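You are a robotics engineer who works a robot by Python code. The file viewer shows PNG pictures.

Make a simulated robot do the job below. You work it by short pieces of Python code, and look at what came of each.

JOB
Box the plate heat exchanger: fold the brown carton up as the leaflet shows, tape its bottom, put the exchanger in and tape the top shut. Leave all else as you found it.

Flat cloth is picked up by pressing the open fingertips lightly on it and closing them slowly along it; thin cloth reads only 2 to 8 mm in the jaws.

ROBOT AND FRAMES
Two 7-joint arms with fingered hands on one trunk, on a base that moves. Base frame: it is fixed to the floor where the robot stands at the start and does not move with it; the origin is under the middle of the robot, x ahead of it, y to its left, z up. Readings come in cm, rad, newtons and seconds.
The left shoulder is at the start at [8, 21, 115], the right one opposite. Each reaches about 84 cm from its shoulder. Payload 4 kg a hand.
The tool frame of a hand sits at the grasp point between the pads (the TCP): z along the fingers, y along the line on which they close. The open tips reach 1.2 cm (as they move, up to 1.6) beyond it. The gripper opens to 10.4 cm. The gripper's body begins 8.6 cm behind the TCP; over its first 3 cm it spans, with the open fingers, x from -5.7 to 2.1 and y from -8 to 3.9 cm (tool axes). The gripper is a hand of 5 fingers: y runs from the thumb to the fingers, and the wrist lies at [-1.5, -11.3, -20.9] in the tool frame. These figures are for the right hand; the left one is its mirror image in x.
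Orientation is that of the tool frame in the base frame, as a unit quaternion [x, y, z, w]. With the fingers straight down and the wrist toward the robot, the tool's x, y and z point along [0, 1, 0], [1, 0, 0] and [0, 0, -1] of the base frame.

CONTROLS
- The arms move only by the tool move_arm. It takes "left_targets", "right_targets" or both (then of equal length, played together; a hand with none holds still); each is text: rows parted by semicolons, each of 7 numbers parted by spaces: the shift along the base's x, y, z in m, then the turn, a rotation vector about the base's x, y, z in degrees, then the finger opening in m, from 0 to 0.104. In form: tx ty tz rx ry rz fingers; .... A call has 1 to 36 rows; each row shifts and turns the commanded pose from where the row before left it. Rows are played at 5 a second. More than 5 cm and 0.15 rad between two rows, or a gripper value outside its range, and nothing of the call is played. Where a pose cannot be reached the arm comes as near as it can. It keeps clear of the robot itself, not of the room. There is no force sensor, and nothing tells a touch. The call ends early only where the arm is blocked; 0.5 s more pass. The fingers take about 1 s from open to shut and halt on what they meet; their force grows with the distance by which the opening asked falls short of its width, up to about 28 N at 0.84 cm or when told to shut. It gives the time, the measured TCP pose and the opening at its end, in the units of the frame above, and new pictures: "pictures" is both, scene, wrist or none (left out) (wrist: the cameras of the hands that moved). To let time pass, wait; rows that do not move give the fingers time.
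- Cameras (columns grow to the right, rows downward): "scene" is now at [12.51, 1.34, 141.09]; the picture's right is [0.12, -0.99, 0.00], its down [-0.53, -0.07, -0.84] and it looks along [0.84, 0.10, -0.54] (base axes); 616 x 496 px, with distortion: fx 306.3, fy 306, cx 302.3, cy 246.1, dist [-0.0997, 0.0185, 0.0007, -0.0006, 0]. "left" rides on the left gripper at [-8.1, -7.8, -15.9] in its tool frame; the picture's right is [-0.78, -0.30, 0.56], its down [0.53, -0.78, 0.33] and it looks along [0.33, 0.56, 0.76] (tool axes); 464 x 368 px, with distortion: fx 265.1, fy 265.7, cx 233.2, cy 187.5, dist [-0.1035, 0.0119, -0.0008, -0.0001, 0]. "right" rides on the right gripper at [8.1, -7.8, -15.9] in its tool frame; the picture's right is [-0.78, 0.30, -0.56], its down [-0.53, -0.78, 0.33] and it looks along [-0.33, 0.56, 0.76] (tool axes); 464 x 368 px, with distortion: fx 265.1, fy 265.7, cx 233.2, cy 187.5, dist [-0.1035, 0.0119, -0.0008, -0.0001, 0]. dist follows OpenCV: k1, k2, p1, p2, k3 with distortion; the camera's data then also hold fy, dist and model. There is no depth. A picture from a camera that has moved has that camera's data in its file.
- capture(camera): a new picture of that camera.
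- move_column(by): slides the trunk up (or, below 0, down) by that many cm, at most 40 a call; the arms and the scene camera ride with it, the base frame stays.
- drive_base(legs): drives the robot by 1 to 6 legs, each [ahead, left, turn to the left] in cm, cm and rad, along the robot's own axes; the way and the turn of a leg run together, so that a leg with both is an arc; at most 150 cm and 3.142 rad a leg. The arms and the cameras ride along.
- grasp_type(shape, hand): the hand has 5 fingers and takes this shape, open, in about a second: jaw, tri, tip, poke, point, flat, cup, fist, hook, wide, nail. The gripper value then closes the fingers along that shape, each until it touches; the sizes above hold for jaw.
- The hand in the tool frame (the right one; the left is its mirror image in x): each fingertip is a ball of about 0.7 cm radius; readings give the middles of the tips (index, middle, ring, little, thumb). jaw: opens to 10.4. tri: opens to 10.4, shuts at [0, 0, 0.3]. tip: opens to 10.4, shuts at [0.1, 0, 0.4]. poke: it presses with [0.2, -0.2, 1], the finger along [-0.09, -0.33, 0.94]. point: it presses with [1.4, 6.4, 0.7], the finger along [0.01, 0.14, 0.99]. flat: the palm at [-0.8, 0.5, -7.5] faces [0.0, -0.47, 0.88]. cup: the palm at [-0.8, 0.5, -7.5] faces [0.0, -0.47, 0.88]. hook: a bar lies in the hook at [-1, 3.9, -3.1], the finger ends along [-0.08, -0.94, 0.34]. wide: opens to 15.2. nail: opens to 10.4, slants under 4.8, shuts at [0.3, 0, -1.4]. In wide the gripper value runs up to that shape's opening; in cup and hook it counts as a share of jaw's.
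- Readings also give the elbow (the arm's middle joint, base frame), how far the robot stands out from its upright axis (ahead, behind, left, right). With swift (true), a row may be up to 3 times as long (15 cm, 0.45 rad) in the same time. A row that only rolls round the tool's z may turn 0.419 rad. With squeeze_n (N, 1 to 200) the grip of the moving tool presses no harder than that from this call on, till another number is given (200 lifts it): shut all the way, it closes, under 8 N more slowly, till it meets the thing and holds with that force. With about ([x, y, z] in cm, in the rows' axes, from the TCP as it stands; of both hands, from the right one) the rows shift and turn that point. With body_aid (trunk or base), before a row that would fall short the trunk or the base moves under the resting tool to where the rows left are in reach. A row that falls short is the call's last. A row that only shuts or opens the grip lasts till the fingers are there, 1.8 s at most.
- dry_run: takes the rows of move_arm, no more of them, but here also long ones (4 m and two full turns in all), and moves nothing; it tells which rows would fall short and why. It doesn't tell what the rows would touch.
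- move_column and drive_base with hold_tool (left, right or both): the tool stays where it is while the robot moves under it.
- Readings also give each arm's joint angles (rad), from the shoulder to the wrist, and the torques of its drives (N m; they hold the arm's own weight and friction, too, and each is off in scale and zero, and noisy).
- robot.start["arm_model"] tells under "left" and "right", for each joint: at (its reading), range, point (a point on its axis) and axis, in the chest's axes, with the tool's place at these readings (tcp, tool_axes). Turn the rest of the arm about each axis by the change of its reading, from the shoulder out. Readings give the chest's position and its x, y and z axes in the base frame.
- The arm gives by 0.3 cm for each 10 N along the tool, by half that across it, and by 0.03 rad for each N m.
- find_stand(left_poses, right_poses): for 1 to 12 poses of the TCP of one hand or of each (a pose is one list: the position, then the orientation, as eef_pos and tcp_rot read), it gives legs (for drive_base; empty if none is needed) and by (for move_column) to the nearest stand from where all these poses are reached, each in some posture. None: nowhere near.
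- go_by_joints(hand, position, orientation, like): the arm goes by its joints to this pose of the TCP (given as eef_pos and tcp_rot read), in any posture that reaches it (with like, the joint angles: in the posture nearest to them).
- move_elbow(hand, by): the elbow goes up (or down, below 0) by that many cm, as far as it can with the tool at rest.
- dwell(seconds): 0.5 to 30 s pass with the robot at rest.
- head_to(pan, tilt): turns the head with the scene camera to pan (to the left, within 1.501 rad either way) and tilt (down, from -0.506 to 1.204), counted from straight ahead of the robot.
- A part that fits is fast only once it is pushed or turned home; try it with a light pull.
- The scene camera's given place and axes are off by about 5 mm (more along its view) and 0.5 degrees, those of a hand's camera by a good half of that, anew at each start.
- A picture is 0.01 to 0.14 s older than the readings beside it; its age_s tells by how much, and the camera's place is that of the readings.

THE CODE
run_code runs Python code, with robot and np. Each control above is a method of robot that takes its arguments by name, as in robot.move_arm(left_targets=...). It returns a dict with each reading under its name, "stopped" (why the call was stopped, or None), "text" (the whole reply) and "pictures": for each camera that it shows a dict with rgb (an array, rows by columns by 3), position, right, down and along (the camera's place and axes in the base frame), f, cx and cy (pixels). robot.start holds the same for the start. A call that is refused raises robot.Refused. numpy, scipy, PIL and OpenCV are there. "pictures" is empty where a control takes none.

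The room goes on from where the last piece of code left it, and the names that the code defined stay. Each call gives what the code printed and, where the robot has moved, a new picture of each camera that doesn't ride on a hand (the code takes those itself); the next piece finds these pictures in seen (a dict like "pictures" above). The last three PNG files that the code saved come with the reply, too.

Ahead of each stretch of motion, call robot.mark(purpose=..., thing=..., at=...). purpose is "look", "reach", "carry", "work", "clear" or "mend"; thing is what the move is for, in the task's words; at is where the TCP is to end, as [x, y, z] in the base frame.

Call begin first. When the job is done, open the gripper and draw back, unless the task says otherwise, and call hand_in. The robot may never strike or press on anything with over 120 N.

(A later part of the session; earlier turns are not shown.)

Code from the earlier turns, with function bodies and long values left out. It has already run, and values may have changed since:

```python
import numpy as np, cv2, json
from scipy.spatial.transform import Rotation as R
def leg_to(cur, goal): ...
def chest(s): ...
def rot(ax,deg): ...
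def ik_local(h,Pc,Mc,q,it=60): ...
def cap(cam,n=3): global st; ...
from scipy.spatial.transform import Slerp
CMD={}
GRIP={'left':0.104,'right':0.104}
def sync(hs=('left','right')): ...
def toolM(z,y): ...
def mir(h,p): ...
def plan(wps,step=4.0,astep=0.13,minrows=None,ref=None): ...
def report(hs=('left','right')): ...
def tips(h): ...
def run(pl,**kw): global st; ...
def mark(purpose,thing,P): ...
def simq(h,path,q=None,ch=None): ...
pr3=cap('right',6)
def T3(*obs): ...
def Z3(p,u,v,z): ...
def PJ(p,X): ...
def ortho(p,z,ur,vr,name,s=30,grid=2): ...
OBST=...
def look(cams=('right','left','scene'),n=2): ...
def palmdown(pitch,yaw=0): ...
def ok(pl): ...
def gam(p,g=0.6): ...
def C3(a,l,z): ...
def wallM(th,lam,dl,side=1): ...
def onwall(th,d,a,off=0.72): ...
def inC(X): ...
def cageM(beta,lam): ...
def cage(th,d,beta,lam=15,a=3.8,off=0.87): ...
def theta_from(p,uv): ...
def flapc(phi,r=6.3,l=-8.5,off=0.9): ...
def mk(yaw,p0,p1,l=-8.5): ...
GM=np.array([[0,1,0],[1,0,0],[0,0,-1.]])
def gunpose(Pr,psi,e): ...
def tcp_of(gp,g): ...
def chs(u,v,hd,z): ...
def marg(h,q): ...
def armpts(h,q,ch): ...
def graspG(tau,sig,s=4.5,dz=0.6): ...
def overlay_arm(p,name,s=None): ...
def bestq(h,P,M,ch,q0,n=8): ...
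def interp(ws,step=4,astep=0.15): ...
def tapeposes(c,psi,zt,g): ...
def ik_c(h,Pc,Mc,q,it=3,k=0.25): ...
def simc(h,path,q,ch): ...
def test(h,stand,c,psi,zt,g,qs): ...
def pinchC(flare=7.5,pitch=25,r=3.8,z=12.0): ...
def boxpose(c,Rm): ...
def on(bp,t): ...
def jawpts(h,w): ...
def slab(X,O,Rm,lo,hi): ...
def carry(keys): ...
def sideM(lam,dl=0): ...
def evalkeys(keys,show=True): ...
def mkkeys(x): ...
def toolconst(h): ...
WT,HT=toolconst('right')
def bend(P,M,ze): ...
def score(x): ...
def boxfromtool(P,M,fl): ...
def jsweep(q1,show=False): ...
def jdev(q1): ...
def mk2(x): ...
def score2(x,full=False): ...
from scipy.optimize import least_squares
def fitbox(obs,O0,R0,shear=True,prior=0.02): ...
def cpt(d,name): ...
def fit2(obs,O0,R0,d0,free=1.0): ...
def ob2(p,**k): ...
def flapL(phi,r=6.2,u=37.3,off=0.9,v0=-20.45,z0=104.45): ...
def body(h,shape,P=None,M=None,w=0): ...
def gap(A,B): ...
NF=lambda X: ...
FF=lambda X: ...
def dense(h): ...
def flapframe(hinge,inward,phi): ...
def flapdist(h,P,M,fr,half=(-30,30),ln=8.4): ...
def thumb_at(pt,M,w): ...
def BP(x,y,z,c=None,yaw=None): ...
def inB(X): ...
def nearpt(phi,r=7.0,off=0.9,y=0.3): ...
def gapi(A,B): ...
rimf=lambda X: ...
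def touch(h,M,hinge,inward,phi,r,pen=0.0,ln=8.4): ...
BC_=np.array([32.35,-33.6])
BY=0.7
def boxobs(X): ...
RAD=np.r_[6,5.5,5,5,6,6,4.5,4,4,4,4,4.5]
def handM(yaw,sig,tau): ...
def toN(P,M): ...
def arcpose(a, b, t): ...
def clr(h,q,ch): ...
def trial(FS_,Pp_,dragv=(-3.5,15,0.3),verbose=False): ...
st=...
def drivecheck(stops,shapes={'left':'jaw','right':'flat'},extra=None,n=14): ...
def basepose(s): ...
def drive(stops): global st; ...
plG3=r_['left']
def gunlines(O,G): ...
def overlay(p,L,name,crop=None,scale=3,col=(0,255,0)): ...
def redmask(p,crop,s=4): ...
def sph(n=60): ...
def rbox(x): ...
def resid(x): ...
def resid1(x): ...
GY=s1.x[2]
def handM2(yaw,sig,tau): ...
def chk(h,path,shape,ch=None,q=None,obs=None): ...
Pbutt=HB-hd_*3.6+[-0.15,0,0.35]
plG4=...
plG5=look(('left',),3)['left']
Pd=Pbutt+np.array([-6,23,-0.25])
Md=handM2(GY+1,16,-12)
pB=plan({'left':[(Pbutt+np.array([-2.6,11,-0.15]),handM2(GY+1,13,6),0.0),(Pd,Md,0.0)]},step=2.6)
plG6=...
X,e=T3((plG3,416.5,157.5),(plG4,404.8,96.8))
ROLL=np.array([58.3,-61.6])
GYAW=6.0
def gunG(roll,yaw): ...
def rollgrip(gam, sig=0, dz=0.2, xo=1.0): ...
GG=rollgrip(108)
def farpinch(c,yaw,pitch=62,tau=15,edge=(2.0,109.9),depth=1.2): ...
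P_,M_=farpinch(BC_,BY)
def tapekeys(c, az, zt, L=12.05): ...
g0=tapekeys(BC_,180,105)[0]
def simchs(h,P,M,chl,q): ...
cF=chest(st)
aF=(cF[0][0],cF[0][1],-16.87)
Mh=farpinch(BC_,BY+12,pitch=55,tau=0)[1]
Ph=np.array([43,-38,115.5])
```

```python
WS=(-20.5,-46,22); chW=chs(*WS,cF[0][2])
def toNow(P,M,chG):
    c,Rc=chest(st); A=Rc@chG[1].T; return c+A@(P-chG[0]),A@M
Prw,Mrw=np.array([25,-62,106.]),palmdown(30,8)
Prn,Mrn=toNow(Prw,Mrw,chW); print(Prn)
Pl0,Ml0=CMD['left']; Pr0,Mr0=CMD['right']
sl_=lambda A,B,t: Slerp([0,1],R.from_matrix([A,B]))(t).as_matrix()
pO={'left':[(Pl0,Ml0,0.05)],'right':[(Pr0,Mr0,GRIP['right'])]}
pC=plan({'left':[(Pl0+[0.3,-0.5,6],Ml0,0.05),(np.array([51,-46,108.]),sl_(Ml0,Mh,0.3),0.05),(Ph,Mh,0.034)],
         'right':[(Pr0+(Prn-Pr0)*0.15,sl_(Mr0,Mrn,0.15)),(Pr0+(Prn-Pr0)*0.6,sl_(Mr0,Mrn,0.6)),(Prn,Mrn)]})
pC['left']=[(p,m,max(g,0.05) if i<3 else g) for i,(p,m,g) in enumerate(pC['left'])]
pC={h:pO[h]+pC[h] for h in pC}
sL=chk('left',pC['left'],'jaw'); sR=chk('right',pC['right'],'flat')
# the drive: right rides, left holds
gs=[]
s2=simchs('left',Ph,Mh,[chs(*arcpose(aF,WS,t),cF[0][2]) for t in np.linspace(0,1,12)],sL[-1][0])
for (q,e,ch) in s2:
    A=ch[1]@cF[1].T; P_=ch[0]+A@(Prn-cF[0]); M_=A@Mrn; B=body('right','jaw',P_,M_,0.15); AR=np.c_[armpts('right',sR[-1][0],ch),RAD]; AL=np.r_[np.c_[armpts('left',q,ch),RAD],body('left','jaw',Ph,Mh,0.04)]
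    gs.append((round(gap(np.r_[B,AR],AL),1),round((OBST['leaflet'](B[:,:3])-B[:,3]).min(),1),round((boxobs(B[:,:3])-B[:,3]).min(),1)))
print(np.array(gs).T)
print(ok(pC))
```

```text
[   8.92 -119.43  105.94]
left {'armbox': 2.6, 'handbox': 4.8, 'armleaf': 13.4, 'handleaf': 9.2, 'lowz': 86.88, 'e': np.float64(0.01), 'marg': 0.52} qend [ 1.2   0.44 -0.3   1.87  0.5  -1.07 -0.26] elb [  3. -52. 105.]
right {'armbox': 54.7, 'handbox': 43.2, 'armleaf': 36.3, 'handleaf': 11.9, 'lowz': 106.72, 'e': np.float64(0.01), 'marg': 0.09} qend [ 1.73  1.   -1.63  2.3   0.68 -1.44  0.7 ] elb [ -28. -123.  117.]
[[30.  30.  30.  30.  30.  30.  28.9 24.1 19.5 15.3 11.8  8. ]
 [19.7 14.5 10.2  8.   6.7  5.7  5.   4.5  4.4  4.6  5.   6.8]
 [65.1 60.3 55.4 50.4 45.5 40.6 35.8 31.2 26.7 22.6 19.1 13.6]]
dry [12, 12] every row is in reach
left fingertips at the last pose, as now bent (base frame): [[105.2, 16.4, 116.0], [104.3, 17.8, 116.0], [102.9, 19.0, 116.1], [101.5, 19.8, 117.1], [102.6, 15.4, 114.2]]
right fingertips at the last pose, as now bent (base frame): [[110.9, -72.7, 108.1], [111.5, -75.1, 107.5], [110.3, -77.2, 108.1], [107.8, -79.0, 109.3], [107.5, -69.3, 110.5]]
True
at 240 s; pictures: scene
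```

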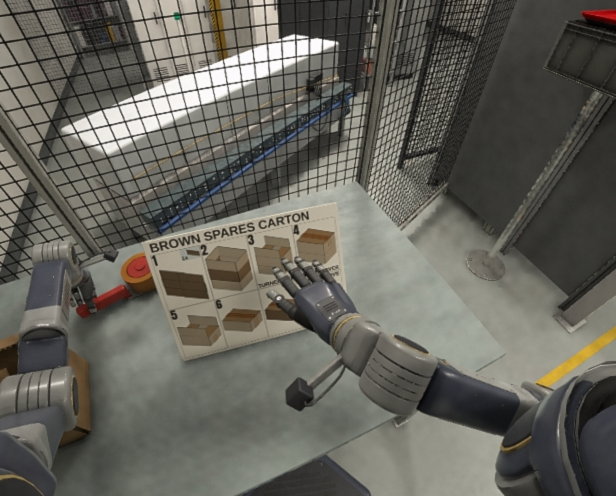

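```python
gp=gunG(ROLL,GYAW); Pg,Mg=tcp_of(gp,GG)
s4=chk('right',interp([(Prw,Mrw),(Pg+[-8,3,12],Mg),(Pg,Mg)]),'jaw',chW,sR[-1][0])
keys=[tcp_of(g,GG) for g in tapekeys(BC_,180,105)]
s5=simq('right',interp([(Pg,Mg),(Pg+[-2,1,14],Mg),(keys[0][0]+[4,-3,0],keys[0][1])]+keys),s4[-1][0],chW)
for x in s5[::5]+s5[-1:]: print('   ',x[0].round(2),round(x[1],2),x[2].round(0),x[3].round(0))
mark('clear','tape gun',Ph)
if run(pC,squeeze_n=200):
    plG7=look(('left',),2)['left']
```

```text
right {'armbox': 10.4, 'handbox': 6.2, 'armleaf': 4.0, 'handleaf': 3.8, 'lowz': 87.45, 'e': np.float64(0.01), 'marg': 0.27} qend [ 0.56  1.07 -1.26  0.46  0.63 -0.72  0.74] elb [ 20. -69. 118.]
    [ 0.65  1.09 -1.27  0.63  0.6  -0.84  0.78] 0.01 [ 20. -71. 119.] [ 47. -59. 113.]
    [ 0.76  1.18 -1.12  0.95  0.8  -1.09  0.81] 0.0 [ 19. -75. 121.] [ 45. -60. 125.]
    [ 0.7   1.03 -0.84  0.9   1.2  -0.92  0.8 ] 0.0 [ 18. -72. 116.] [ 46. -62. 122.]
    [ 0.52  0.81 -0.62  0.92  1.55 -0.68  0.72] 0.0 [ 15. -67. 111.] [ 43. -56. 114.]
    [ 0.64  0.68 -0.73  1.35  1.31 -0.59  0.89] 0.01 [ 11. -68. 109.] [ 36. -54. 119.]
    [ 0.89  0.04 -0.86  1.88  1.35 -0.6   0.2 ] 0.01 [ -6. -64. 103.] [ 20. -54. 115.]
    [ 0.83 -0.69 -0.56  2.06  1.7  -1.07 -0.87] 0.0 [-24. -55. 111.] [  6. -54. 109.]
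    [ 0.83 -0.69 -0.44  1.77  1.9  -1.36 -1.33] 0.0 [-24. -55. 111.] [  4. -54. 100.]
left tcp [ 43.19 -37.94 115.38] err [ 0.19  0.06 -0.12] rot [ 0.02  0.18 -0.09] w 3.48 elbow [  3.42 -51.65 104.9 ] q [1.208, 0.438, -0.297, 1.874, 0.506, -1.073, -0.267]
right tcp [   8.89 -119.48  105.88] err [-0.03 -0.05 -0.06] rot [0.33 0.05 0.2 ] w 0.0 elbow [ -28.29 -122.22  116.52] q [1.751, 0.995, -1.628, 2.295, 0.698, -1.429, 0.682]
at 244 s; pictures: scene, l.png
```

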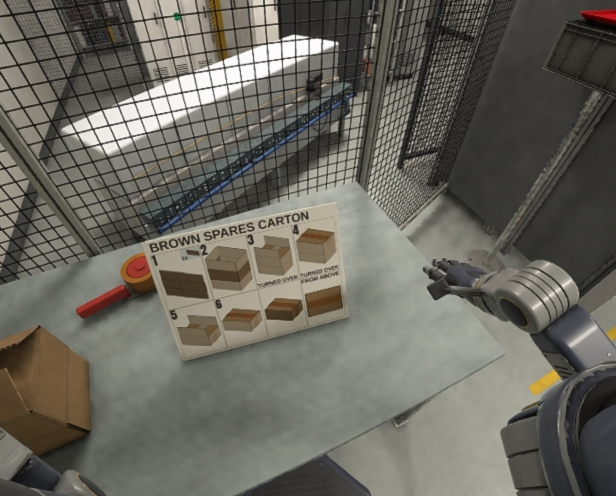

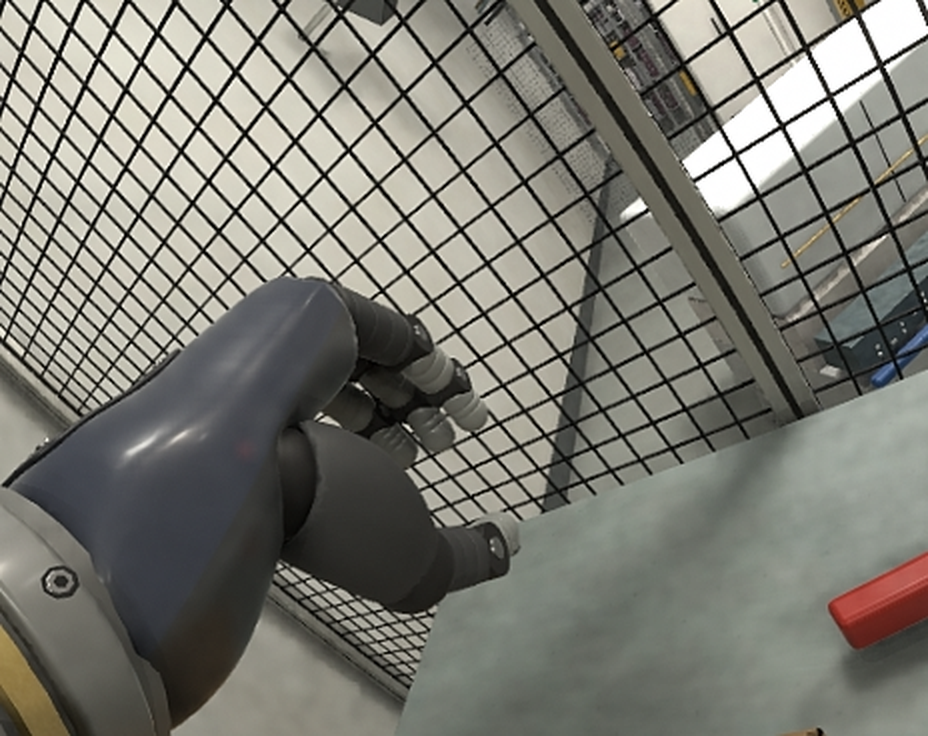

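```python
def drive(stops,**kw):
    global st
    c0,R0=chest(st); a=basepose((c0[0],c0[1],np.degrees(np.arctan2(R0[1,0],R0[0,0])))); legs=[]
    for s in stops:
        b=basepose(s); legs.append(leg_to(a,b)); a=b
    st=robot.drive_base(legs=legs,**kw); sync(); c0,R0=chest(st)
    print('legs',np.round(legs,2).tolist(),'stopped',st['stopped'],'chest',c0.round(2),'hd',round(np.degrees(np.arctan2(R0[1,0],R0[0,0])),2)); report()
mark('reach','carton',Ph)
drive([WS],hold_tool='left')
r_=look(('left','right','scene'),3)
```

```text
legs [[-2.63, 33.23, 0.68]] stopped None chest [-20.17 -46.06 132.73] hd 21.52
left tcp [ 43.27 -38.44 115.39] err [0. 0. 0.] rot [0. 0. 0.] w 3.5 elbow [  2.61 -21.88 114.09] q [-0.36, 0.944, -0.763, 1.227, -0.379, -1.164, 0.993]
right tcp [ 25.12 -62.37 105.86] err [0. 0. 0.] rot [0. 0. 0.] w 0.0 elbow [ -2.65 -87.62 116.55] q [1.754, 0.995, -1.628, 2.304, 0.698, -1.433, 0.686]
at 252 s; pictures: scene, l.png, r.png, s.png
```

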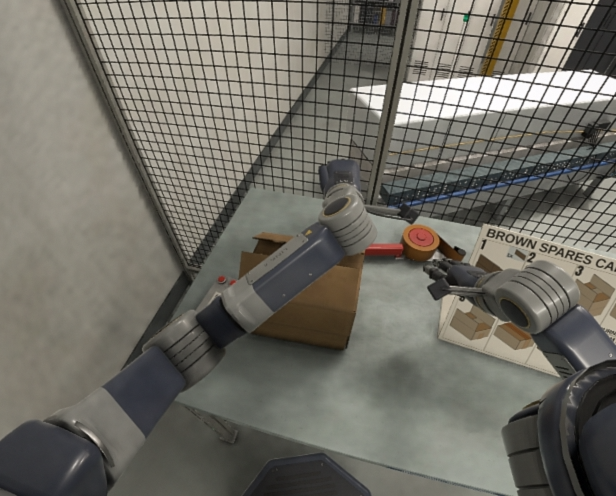

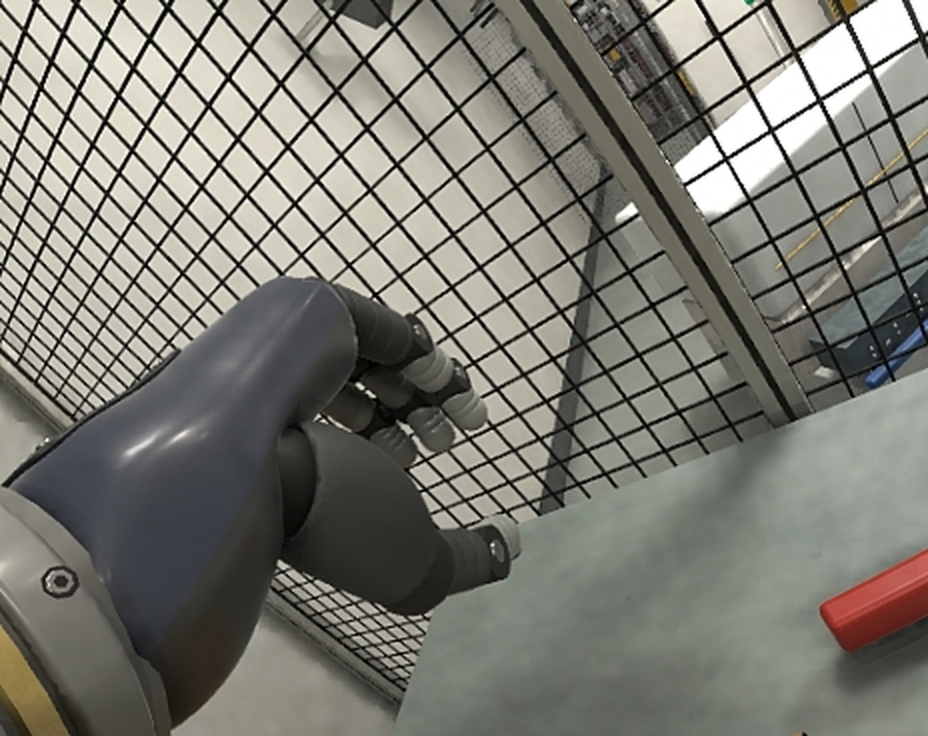

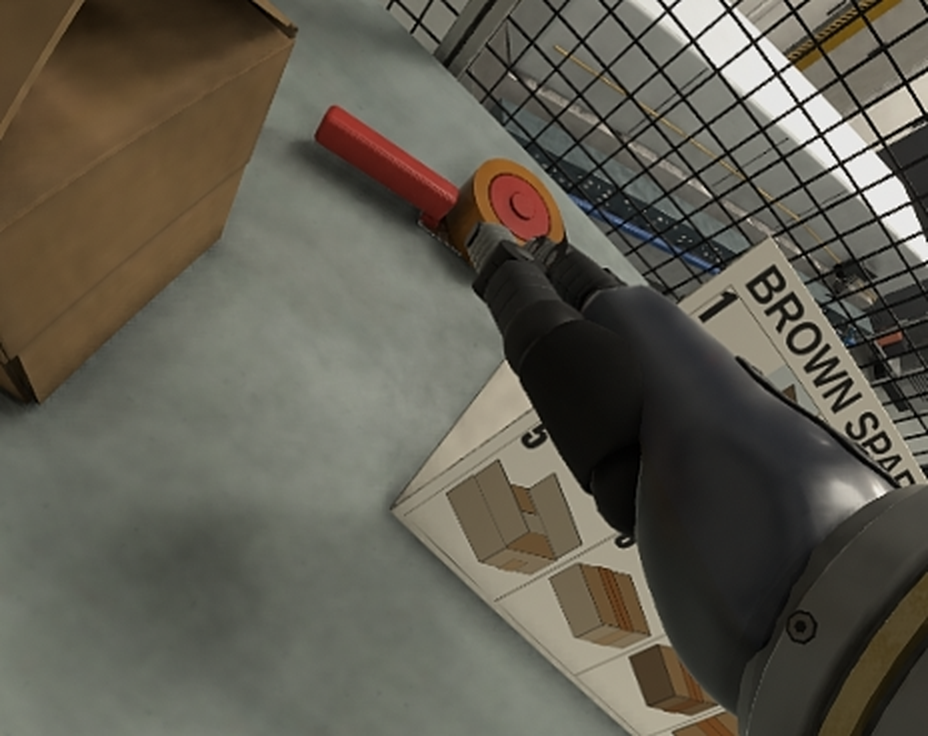

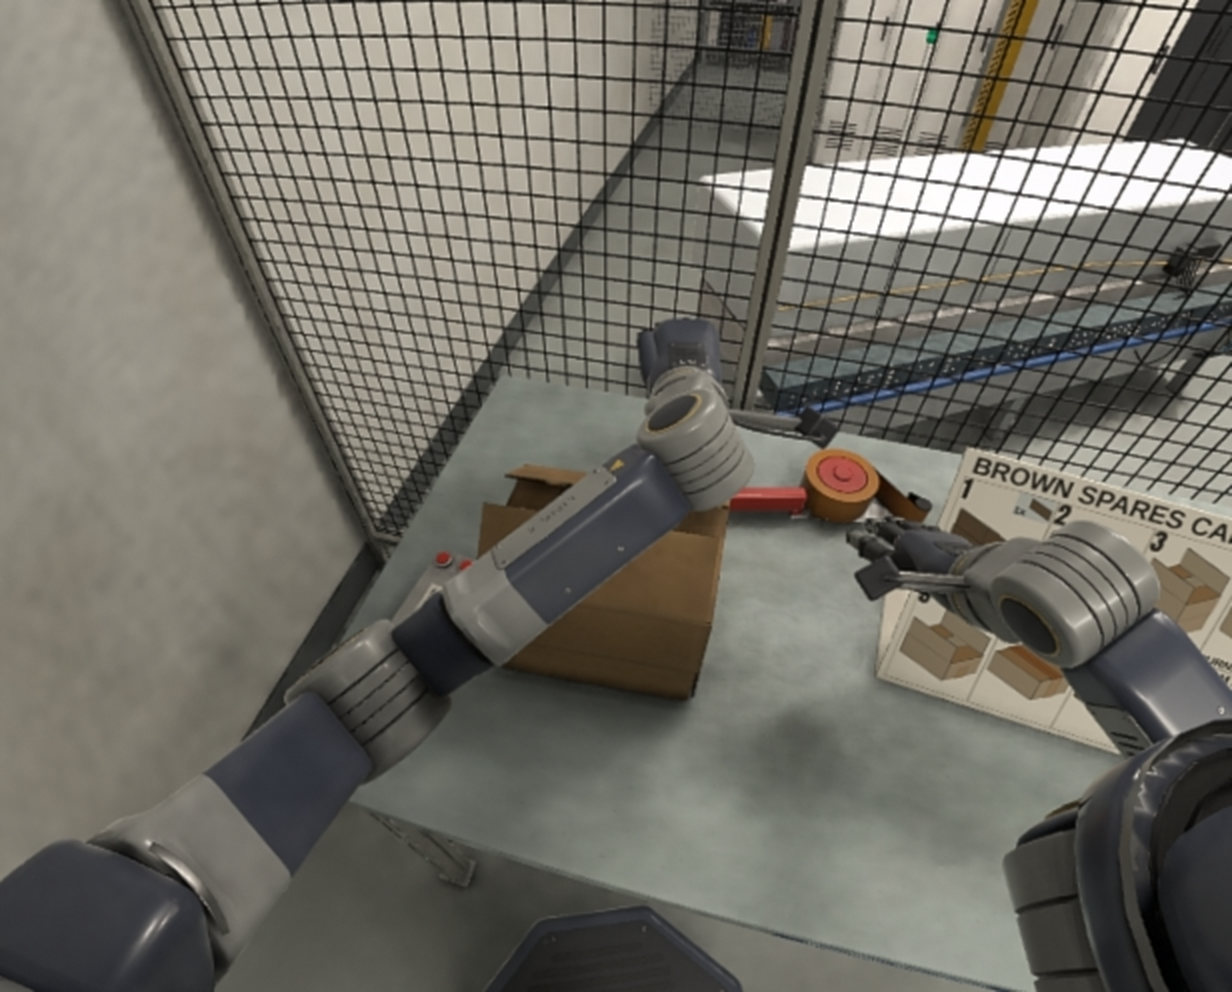

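```python
def cartonlines(c,yaw,zt=104.7,phiN=50,phiF=52,feet=True,H=10.4):
    A=rot('z',yaw); P=lambda x,y,z: np.r_[c,0]+A@[x,y,z]; w,l=8.6,12.05; L=[]
    for z in (zt,zt-H)+((86,) if feet else ()): L.append([P(-w,-l,z),P(-w,l,z),P(w,l,z),P(w,-l,z),P(-w,-l,z)])
    for x in (-w,w):
        for y in (-l,l): L.append([P(x,y,zt),P(x,y,zt-H)])
    for sg,ph in ((-1,phiN),(1,phiF)):
        x=sg*(w-8.4*np.sin(np.radians(ph))); z=zt+8.4*np.cos(np.radians(ph))
        L.append([P(sg*w,-l+.4,zt),P(x,-l+.4,z),P(x,l-.4,z),P(sg*w,l-.4,zt)])
    return L
ps23,pr23=r_['scene'],r_['right']
overlay(ps23,cartonlines(BC_,BY)+gunlines(*gunG(ROLL,GYAW)),'s.png',(200,200,480,370),4)
overlay(pr23,cartonlines(BC_,BY)+gunlines(*gunG(ROLL,GYAW)),'r.png',(0,0,310,220),3.6)
```

```text
at 252 s; pictures: s.png, r.png
```

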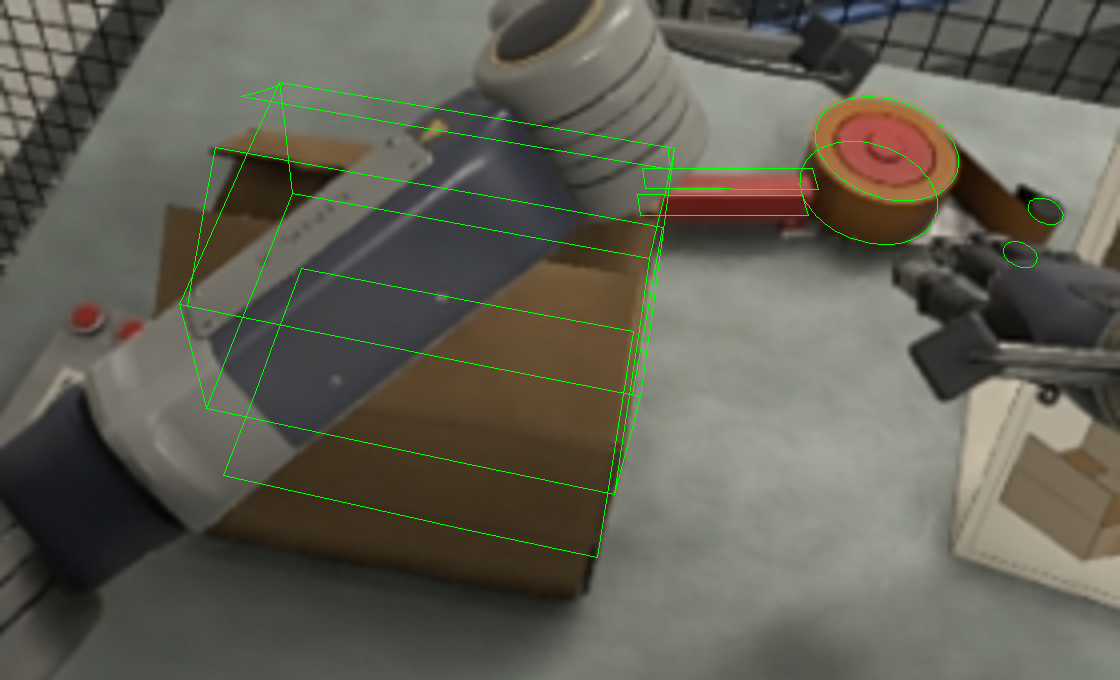

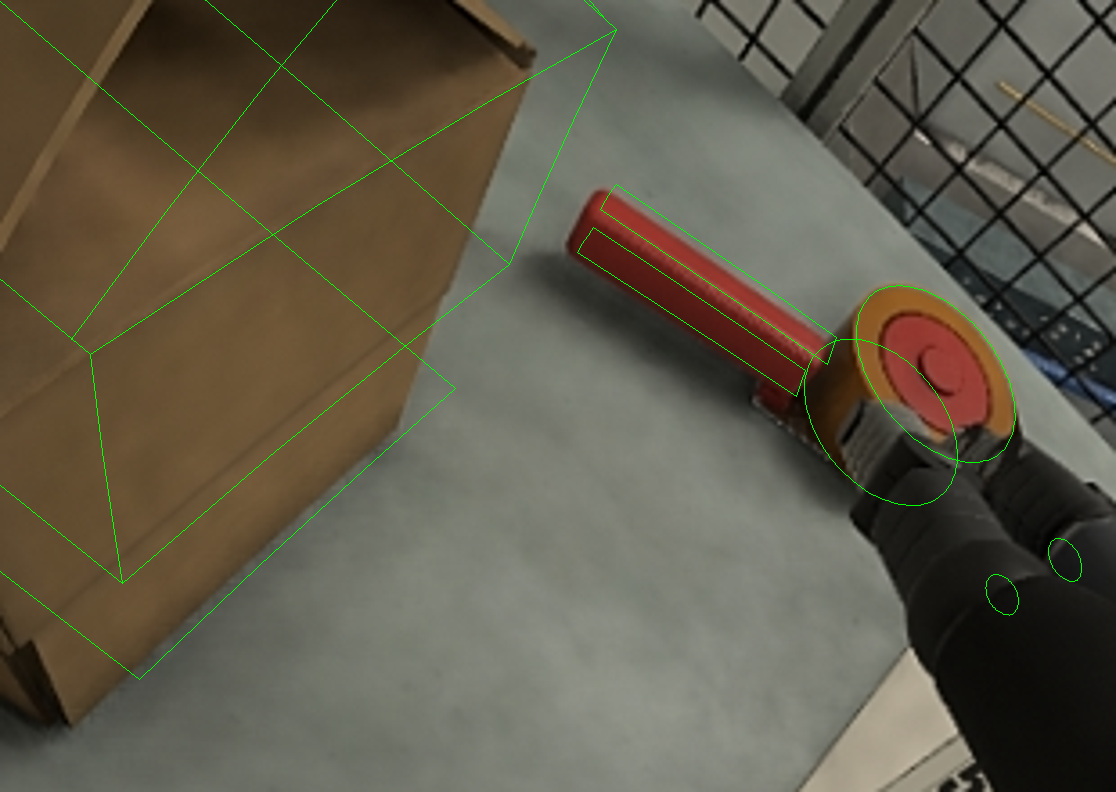

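```python
def cfit(obs,x0,free,prior=None):
    # obs: (pic,px,py,fn(d)->xyz in carton frame with absolute z)
    def pts(d,f):
        x,y,z=f(d); return np.array([d['u'],d['v'],0])+rot('z',d['yaw'])@[x,y+x*np.radians(d['sh']),z]
    def res(v):
        d=dict(x0); d.update(zip(free,v)); r=[]
        for p,px,py,f in obs: r+=list(PJ(p,pts(d,f))[0]-[px,py])
        for k,s in (prior or {}).items(): r.append((d[k]-x0[k])/s)
        return np.array(r)
    s=least_squares(res,[x0[k] for k in free],loss='soft_l1'); d=dict(x0); d.update(zip(free,s.x))
    print({k:round(float(v),2) for k,v in d.items()},'res',s.fun[:2*len(obs)].reshape(-1,2).round(1).tolist()); return d
cw,cl_=8.6,12.05
def rim(sx,sy): return lambda d:(sx*cw,sy*cl_,d['zt'])
def low(sx,sy): return lambda d:(sx*cw,sy*cl_,d['zt']-10.4)
def edge(sx,sy): return lambda d:(sx*(cw-8.4*np.sin(np.radians(d['pF' if sx>0 else 'pN']))),sy*(cl_-0.4),d['zt']+8.4*np.cos(np.radians(d['pF' if sx>0 else 'pN'])))
def hing(sx,sy): return lambda d:(sx*cw,sy*(cl_-0.4),d['zt']+0.2)
def cp(crop,s): return lambda x,y:(crop[0]+x/s-.5,crop[1]+y/s-.5)
a=cp((0,0),3.6); b=cp((200,200),4)
obs=[(pr23,*a(530,70),rim(1,-1)),(pr23,*a(446,296),low(1,-1)),(pr23,*a(28,643),low(-1,-1)),
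     (ps23,*b(165,207),edge(-1,1)),(ps23,*b(640,273),edge(-1,-1)),(ps23,*b(208,150),edge(1,1)),(ps23,*b(248,129),hing(1,1))]
CD=cfit(obs,dict(u=29.5,v=-33.6,yaw=0,zt=104.7,sh=0,pN=50,pF=52),['u','v','yaw','zt','sh','pN','pF'],dict(zt=0.3,sh=2))
BC_=np.array([CD['u'],CD['v']]); BY=CD['yaw']
overlay(ps23,cartonlines(BC_,BY,CD['zt'],CD['pN'],CD['pF']),'s.png',(200,200,480,370),4)
overlay(pr23,cartonlines(BC_,BY,CD['zt'],CD['pN'],CD['pF']),'r.png',(0,0,310,220),3.6)
```

```text
{'u': 29.29, 'v': -32.89, 'yaw': 3.3, 'zt': 103.92, 'sh': -2.42, 'pN': 38.84, 'pF': 51.62} res [[0.6, -2.7], [-1.1, 0.2], [-0.1, -0.1], [0.9, 0.4], [0.0, 1.4], [0.1, 0.0], [2.1, -0.0]]
at 252 s; pictures: s.png, r.png
```

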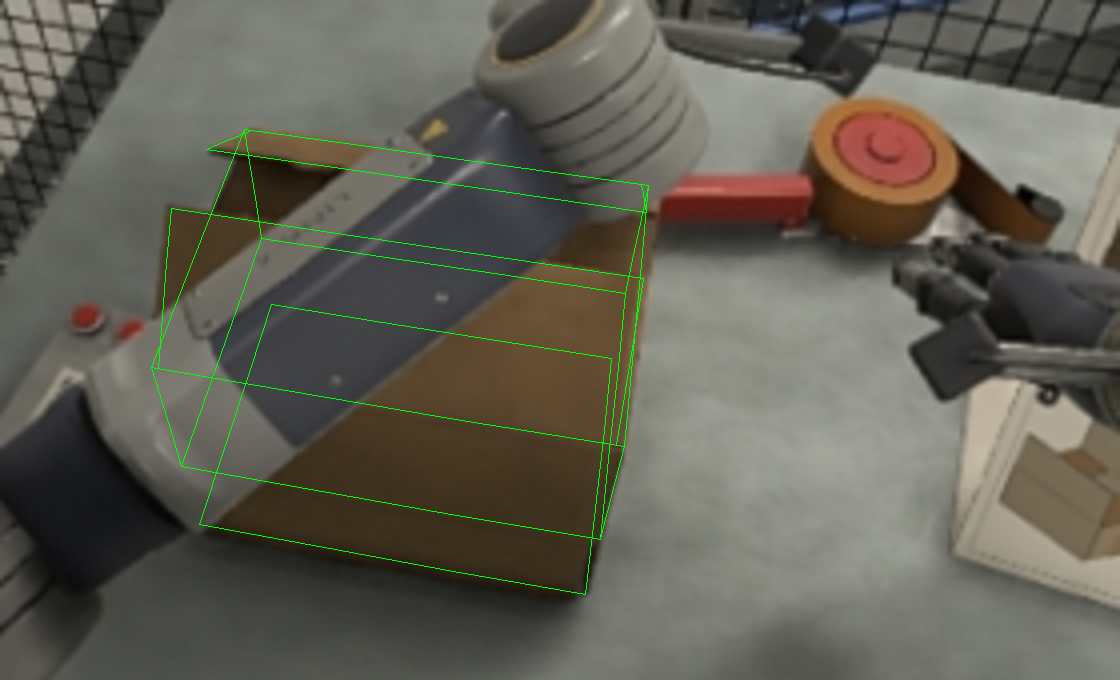

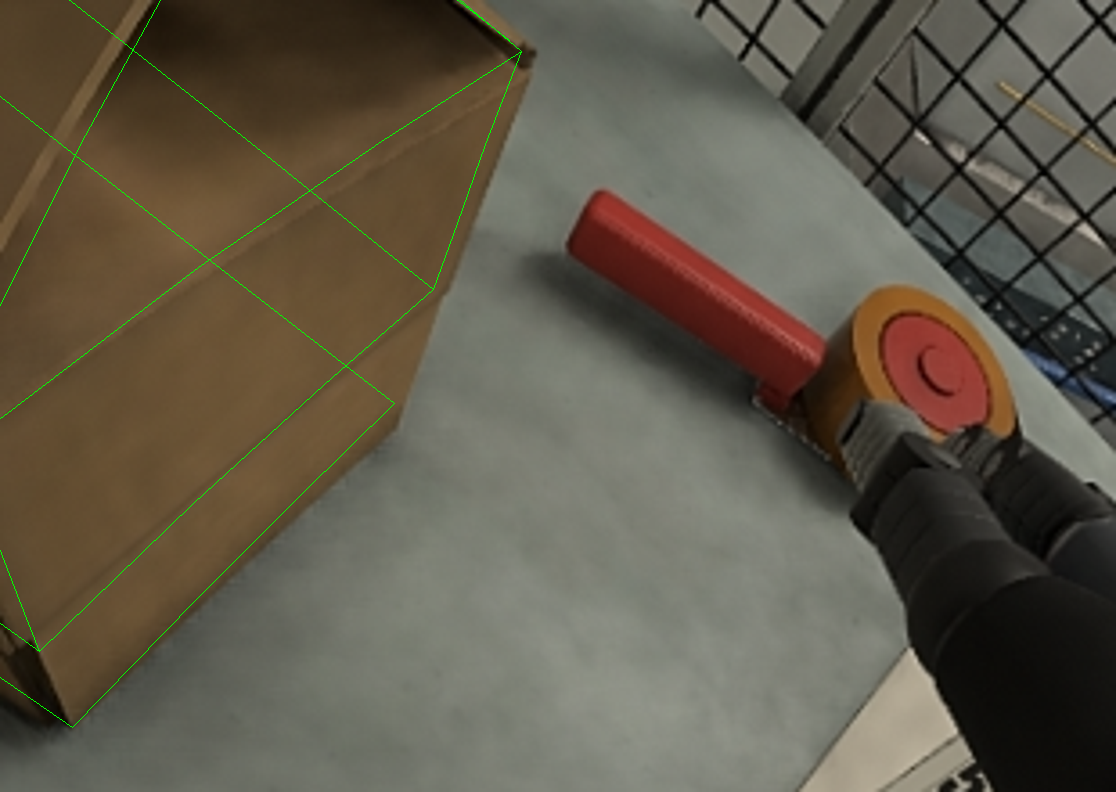

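```python
st=robot.grasp_type(shape='wide',hand='right'); GRIP['right']=0.152
print(np.round(st['right_fingertips'],2))
Pp,Mp=farpinch(BC_,BY,pitch=62,tau=15,edge=(2.0,109.5),depth=1.3)
Ppp=Pp-Mp[:,2]*4.2
Pgp=Pg+[-1.5,0.5,8]
pD=plan({'left':[(np.array([36,-35.5,116.]),sl_(CMD['left'][1],Mp,0.6),0.034),(Ppp,Mp,0.032)],
         'right':[(np.array([42,-58.5,103.]),sl_(CMD['right'][1],Mg,0.6),0.145),(Pgp,Mg,0.14)]})
sL=chk('left',pD['left'],'jaw'); sR=chk('right',pD['right'],'jaw')
def both(pl,sL,sR,shL='jaw',shR='jaw',extra=None):
    ch=chest(st); out=[]
    for a,b,x,y in zip(pl['left'],pl['right'],sL,sR):
        A=np.r_[np.c_[armpts('left',x[0],ch),RAD],body('left',shL,a[0],a[1],a[2])]; B=np.r_[np.c_[armpts('right',y[0],ch),RAD],body('right',shR,b[0],b[1],b[2])]
        if extra is not None: B=np.r_[B,np.c_[b[0]+extra[:,:3]@b[1].T,extra[:,3]]]
        out.append(round(gap(A,B),1))
    print('between',out)
both(pD,sL,sR)
if ok(pD):
    mark('reach','carton',Ppp); run(pD); r_=look(('left','right'),3); pl24,pr24=r_['left'],r_['right']; print(np.round(st['right_fingertips'],2))
```

```text
[[ 0.66  8.3  -1.36]
 [-1.13  8.34 -1.31]
 [-2.81  8.41 -1.72]
 [-4.66  7.85 -3.83]
 [ 1.13 -7.61 -0.76]]
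left {'armbox': 11.8, 'handbox': -0.4, 'armleaf': 34.7, 'handleaf': 25.7, 'lowz': 109.88, 'e': np.float64(0.02), 'marg': 0.53} qend [-0.16  0.66 -0.91  1.74 -0.43 -1.48  0.69] elb [ -4. -19. 108.]
right {'armbox': 13.7, 'handbox': 7.7, 'armleaf': 5.8, 'handleaf': 4.3, 'lowz': 95.45, 'e': np.float64(0.01), 'marg': 0.31} qend [ 0.72  1.13 -1.27  0.84  0.59 -1.    0.82] elb [ 19. -74. 119.]
between [4.8, 1.0, 0.8, 4.2, 6.6, 9.4, 12.3, 14.9, 17.6, 17.7]
dry [10, 10] every row is in reach
left fingertips at the last pose, as now bent (base frame): [[92.4, 15.9, 112.5], [91.6, 17.3, 112.9], [90.7, 18.6, 113.7], [89.7, 19.4, 115.2], [88.2, 14.5, 110.4]]
right fingertips at the last pose, as now bent (base frame): [[132.6, 2.4, 98.0], [133.0, 0.7, 97.9], [133.2, -0.9, 98.3], [132.9, -2.9, 100.4], [116.4, -0.3, 97.6]]
left tcp [ 30.1  -33.75 111.75] err [ 0.05  0.18 -0.18] rot [-0.14  0.06  0.15] w 3.14 elbow [ -4.41 -18.56 108.28] q [-0.176, 0.649, -0.895, 1.745, -0.449, -1.48, 0.684]
right tcp [ 56.93 -60.18  96.52] err [-0.07 -0.06 -0.08] rot [ 0.1   0.05 -0.24] w 14.08 elbow [ 19.28 -73.78 119.16] q [0.738, 1.124, -1.271, 0.862, 0.588, -1.004, 0.817]
[[ 0.57  7.66 -0.96]
 [-1.11  7.66 -0.78]
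 [-2.77  7.77 -1.21]
 [-4.4   7.32 -3.3 ]
 [-0.03 -7.8  -1.05]]
at 256 s; pictures: scene, l.png, r.png
```

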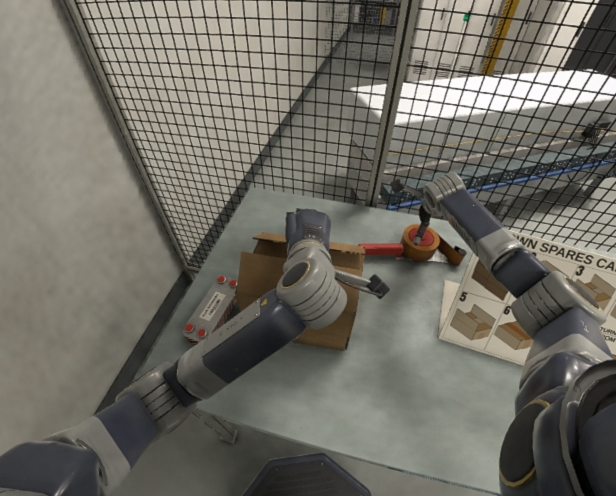

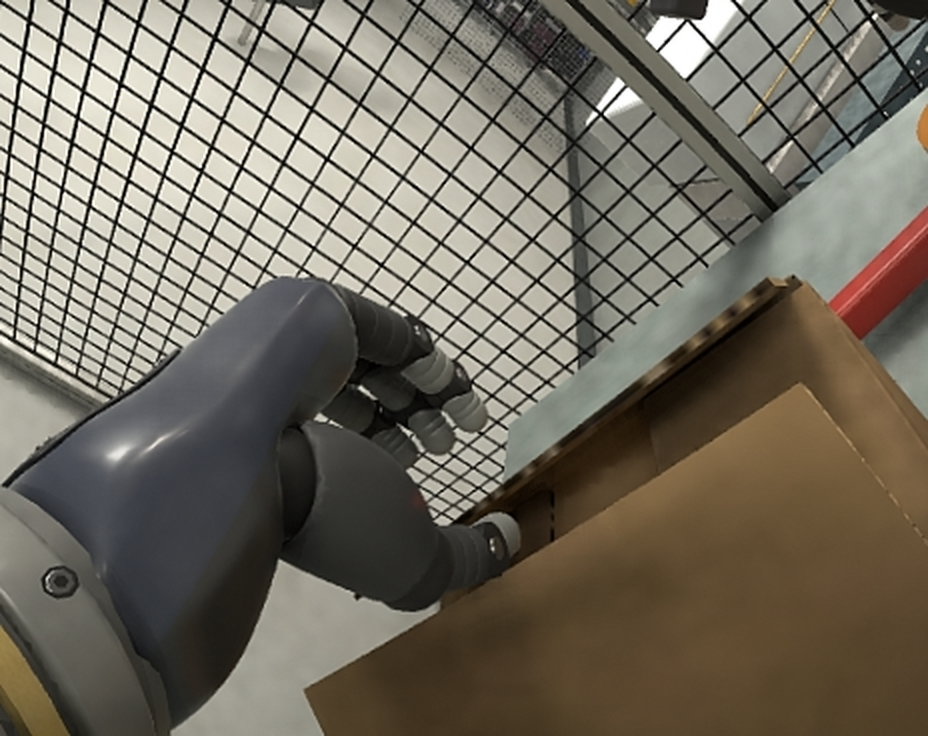

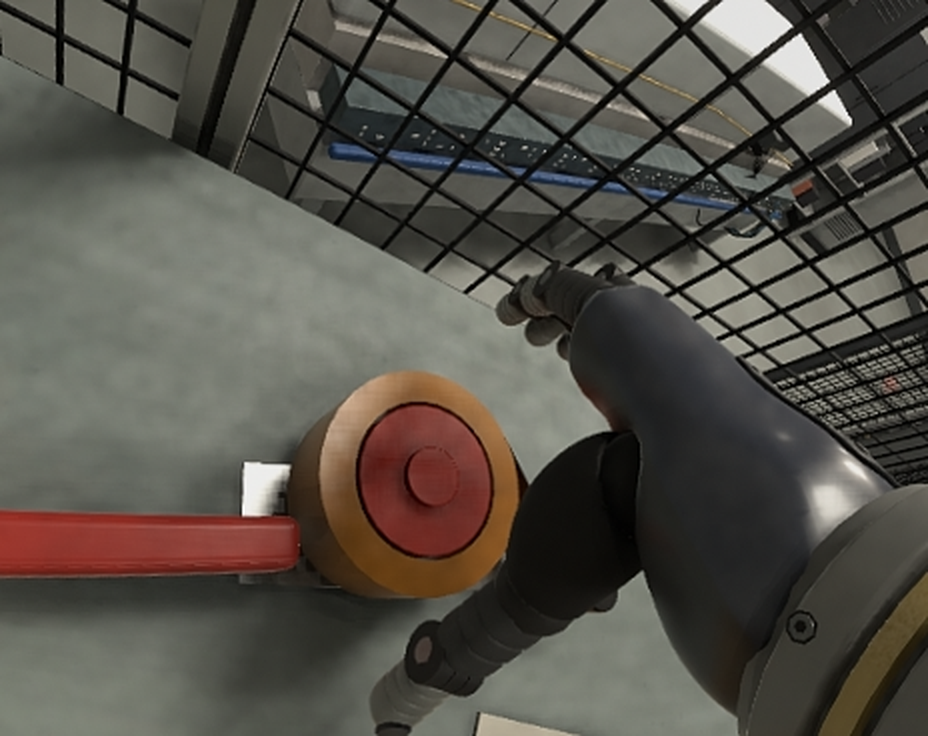

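```python
c2=cp((0,0),2)
obs2=obs+[(pl24,*c2(804,383),edge(-1,-1)),(pl24,*c2(305,690),edge(-1,1)),(pl24,*c2(772,281),edge(1,-1)),(pl24,*c2(800,281),rim(1,-1))]
CD=cfit(obs2[3:],CD,['u','v','yaw','zt','sh','pN','pF'],dict(zt=0.5,sh=2))
overlay(pl24,cartonlines((CD['u'],CD['v']),CD['yaw'],CD['zt'],CD['pN'],CD['pF']),'l.png',None,2)
overlay(pr24,gunlines(*gunG(ROLL,GYAW)),'r.png',None,2)
print(Z3(pr24,*c2(432,476),91.5), T3((pr24,*c2(432,476)),(pr23,260.7,102.3)))
ortho(pr24,91.3,(48,68),(-72,-42),'g1.png',36,2)
```

```text
{'u': 29.24, 'v': -33.05, 'yaw': 3.22, 'zt': 104.26, 'sh': -3.9, 'pN': 36.91, 'pF': 51.93} res [[0.3, -0.3], [0.5, 1.0], [0.8, -0.6], [3.5, -0.7], [0.4, -0.0], [0.4, 0.8], [-2.1, 2.8], [-0.3, -4.6]]
[ 58.3  -61.28  91.5 ] (array([ 58.41, -61.49,  91.27]), [0.08, 0.08])
at 256 s; pictures: l.png, r.png, g1.png
```

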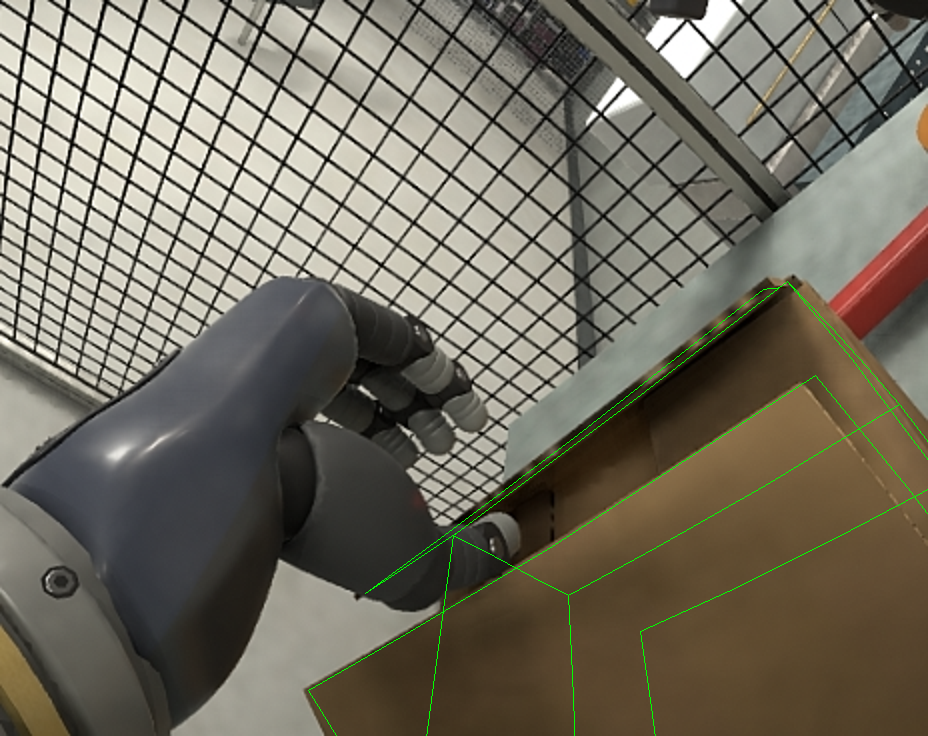

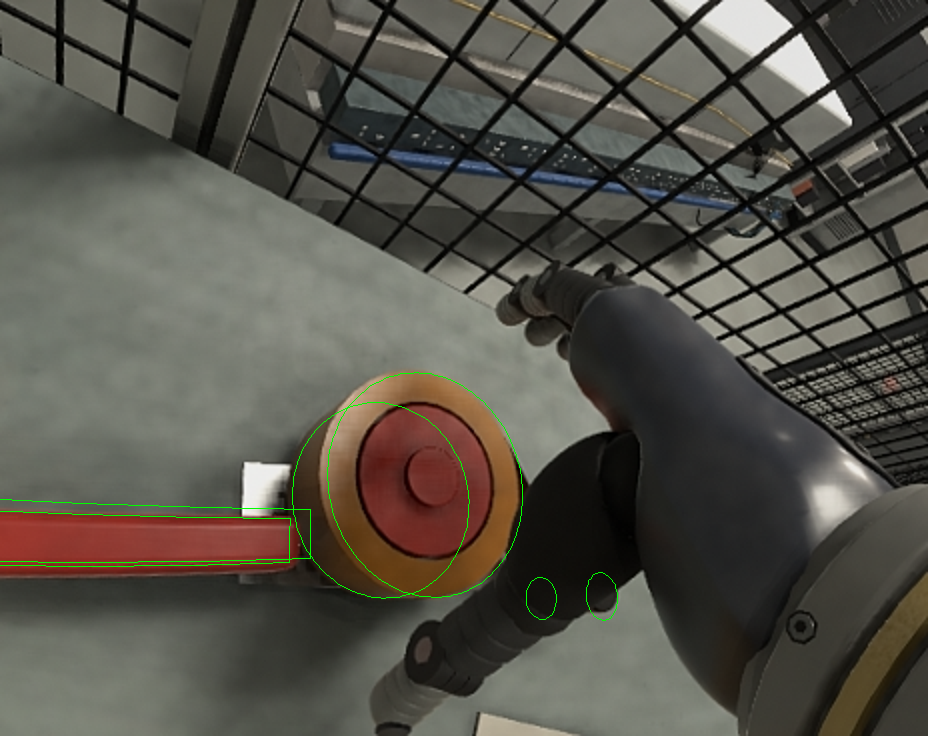

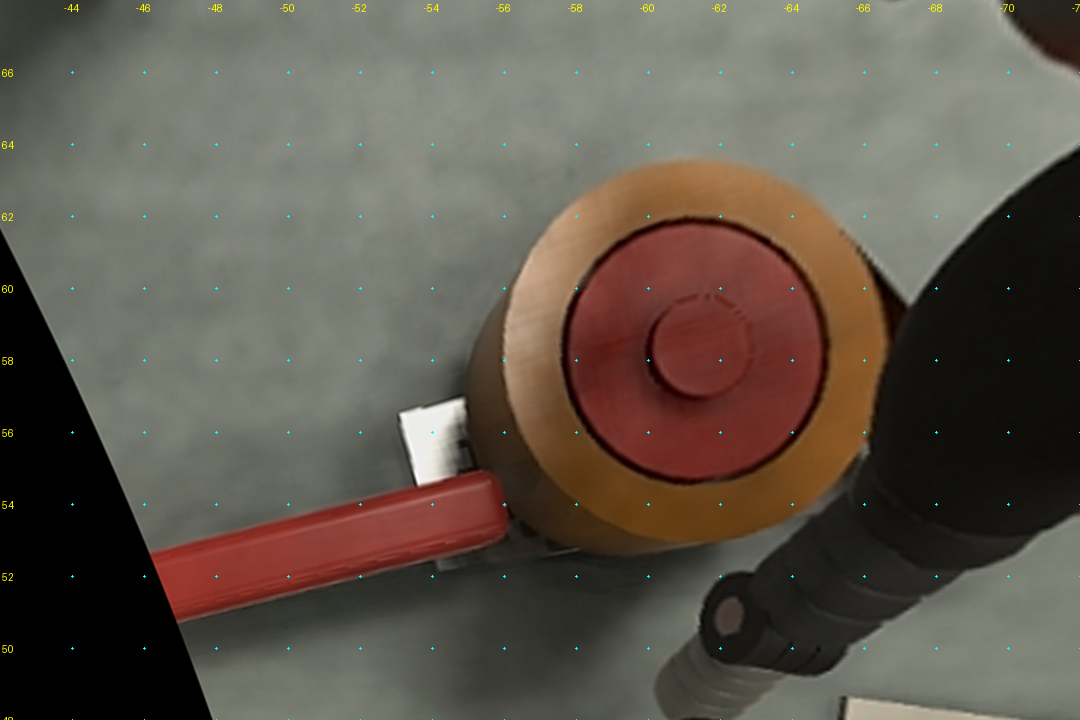

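```python
BC_=np.array([CD['u'],CD['v']]); BY=CD['yaw']; ROLL=np.array([58.3,-61.35])
Pp,Mp=farpinch(BC_,BY,pitch=62,tau=15,edge=(2.0,109.6),depth=1.3)
frN=flapframe(BP(-8.6,0,104.4),rot('z',BY)@[1,0,0],37); frF=flapframe(BP(8.6,0,104.4),-rot('z',BY)@[1,0,0],52)
def fdist(B,fr): return round(float((slab(B[:,:3],fr[0],fr[1],[0,-11.7,-.15],[8.4,11.7,.15])-B[:,3]).min()),2)
pE=plan({'left':[(Pp,Mp,0.028)]},step=1.6)
for p,m,g in pE['left']+[(Pp,Mp,0.004)]:
    B=body('left','jaw',p,m,g); print(fdist(B,frN),fdist(B[:16],frF),fdist(B[16:21],frF))
pE['left'].append((Pp,Mp,0.0))
if ok(pE):
    mark('reach','carton',Pp); run(pE); r_=look(('left',),2); pl25=r_['left']; print(tips('left').round(2))
```

```text
0.56 1.54 1.59
-0.03 0.94 1.2
-0.09 0.34 1.54
0.11 -0.75 0.45
dry [4] every row is in reach
left fingertips at the last pose, as now bent (base frame): [[93.7, 17.4, 109.0], [92.8, 18.8, 109.4], [91.9, 20.1, 110.2], [91.0, 20.8, 111.6], [89.5, 16.2, 107.0]]
left tcp [ 31.81 -32.68 108.64] err [-0.03  0.22  0.19] rot [ 0.25 -0.53  0.01] w 0.25 elbow [ -5.66 -17.73 107.63] q [-0.113, 0.607, -0.934, 1.665, -0.471, -1.346, 0.726]
[[ 32.73 -33.3  108.57]
 [ 32.39 -31.66 108.85]
 [ 31.6  -29.94 109.3 ]
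 [ 30.87 -28.86 110.91]
 [ 31.25 -32.84 108.08]]
at 259 s; pictures: scene, l.png
```

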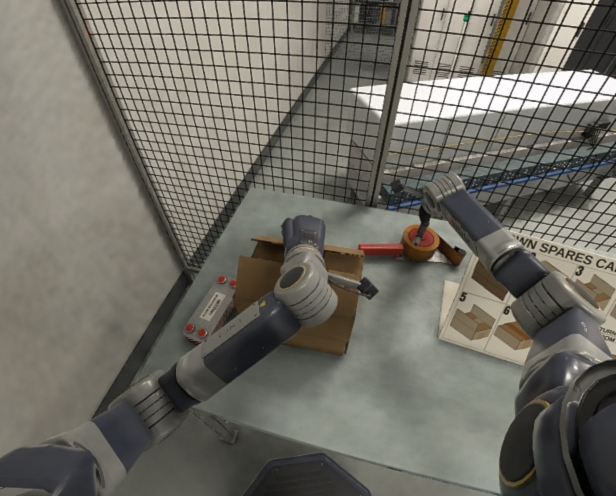

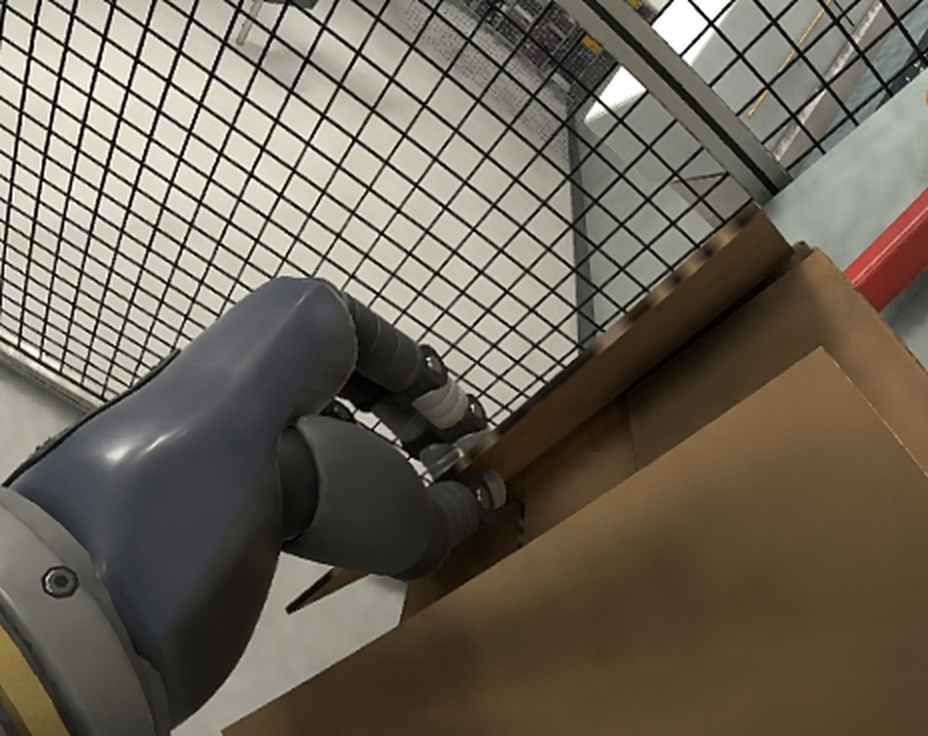

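```python
ps25=cap('scene',2)
obs3=[(pl25,*c2(822,347),edge(-1,-1)),(pl25,*c2(752,201),edge(1,-1)),(pl25,*c2(288,610),edge(1,1)),(pl25,*c2(812,250),rim(1,-1)),(ps25,238.5,256.5,edge(-1,1)),(ps25,251,239,edge(1,1))]
CD2=cfit(obs3,dict(CD,u=28,sh=-3),['u','v','yaw','zt','sh','pN','pF'],dict(zt=0.3,sh=1,pN=3))
c0=np.array([CD2['u'],CD2['v']]); y0=CD2['yaw']; cE=np.array([31.8,-33.5]); yE=-89
P0_,M0_=CMD['left']; ws=[]
for t in np.linspace(0,1,6)[1:]:
    A=rot('z',(yE-y0)*t); c=c0+(cE-c0)*min(1,1.5*t)
    ws.append((np.r_[c,0]+A@(P0_-np.r_[c0,0])+[0,0,0.75*min(1,5*t)],A@M0_,0.0))
pF=plan({'left':ws},step=2,astep=0.11)
sL=chk('left',pF['left'],'jaw')
both({'left':pF['left'],'right':[(*CMD['right'],0.14)]*len(sL)},sL,[(np.array(st['right_joint angles']),)]*len(sL))
print(ok(pF))
```

```text
{'u': 27.62, 'v': -33.11, 'yaw': 3.42, 'zt': 104.58, 'sh': -5.39, 'pN': 36.71, 'pF': 47.43} res [[0.7, -0.1], [-1.8, 1.2], [0.5, 0.1], [0.0, -10.0], [-0.8, -0.2], [-0.5, -1.0]]
left {'armbox': 7.4, 'handbox': -1.0, 'armleaf': 41.3, 'handleaf': 30.4, 'lowz': 107.51, 'e': np.float64(0.01), 'marg': 0.76} qend [ 0.2   1.04 -1.04  1.06  1.9  -1.16 -1.47] elb [ -0.  -8. 117.]
between [19.7, 19.4, 18.9, 18.5, 18.1, 17.8, 17.6, 17.5, 17.2, 16.8, 16.5, 16.4, 16.4, 16.5, 16.8]
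dry [15] every row is in reach
left fingertips at the last pose, as now bent (base frame): [[92.8, 11.4, 109.1], [94.3, 12.3, 109.3], [95.6, 13.5, 109.8], [96.3, 14.5, 111.4], [92.8, 12.8, 108.6]]
True
at 259 s; pictures: scene
```

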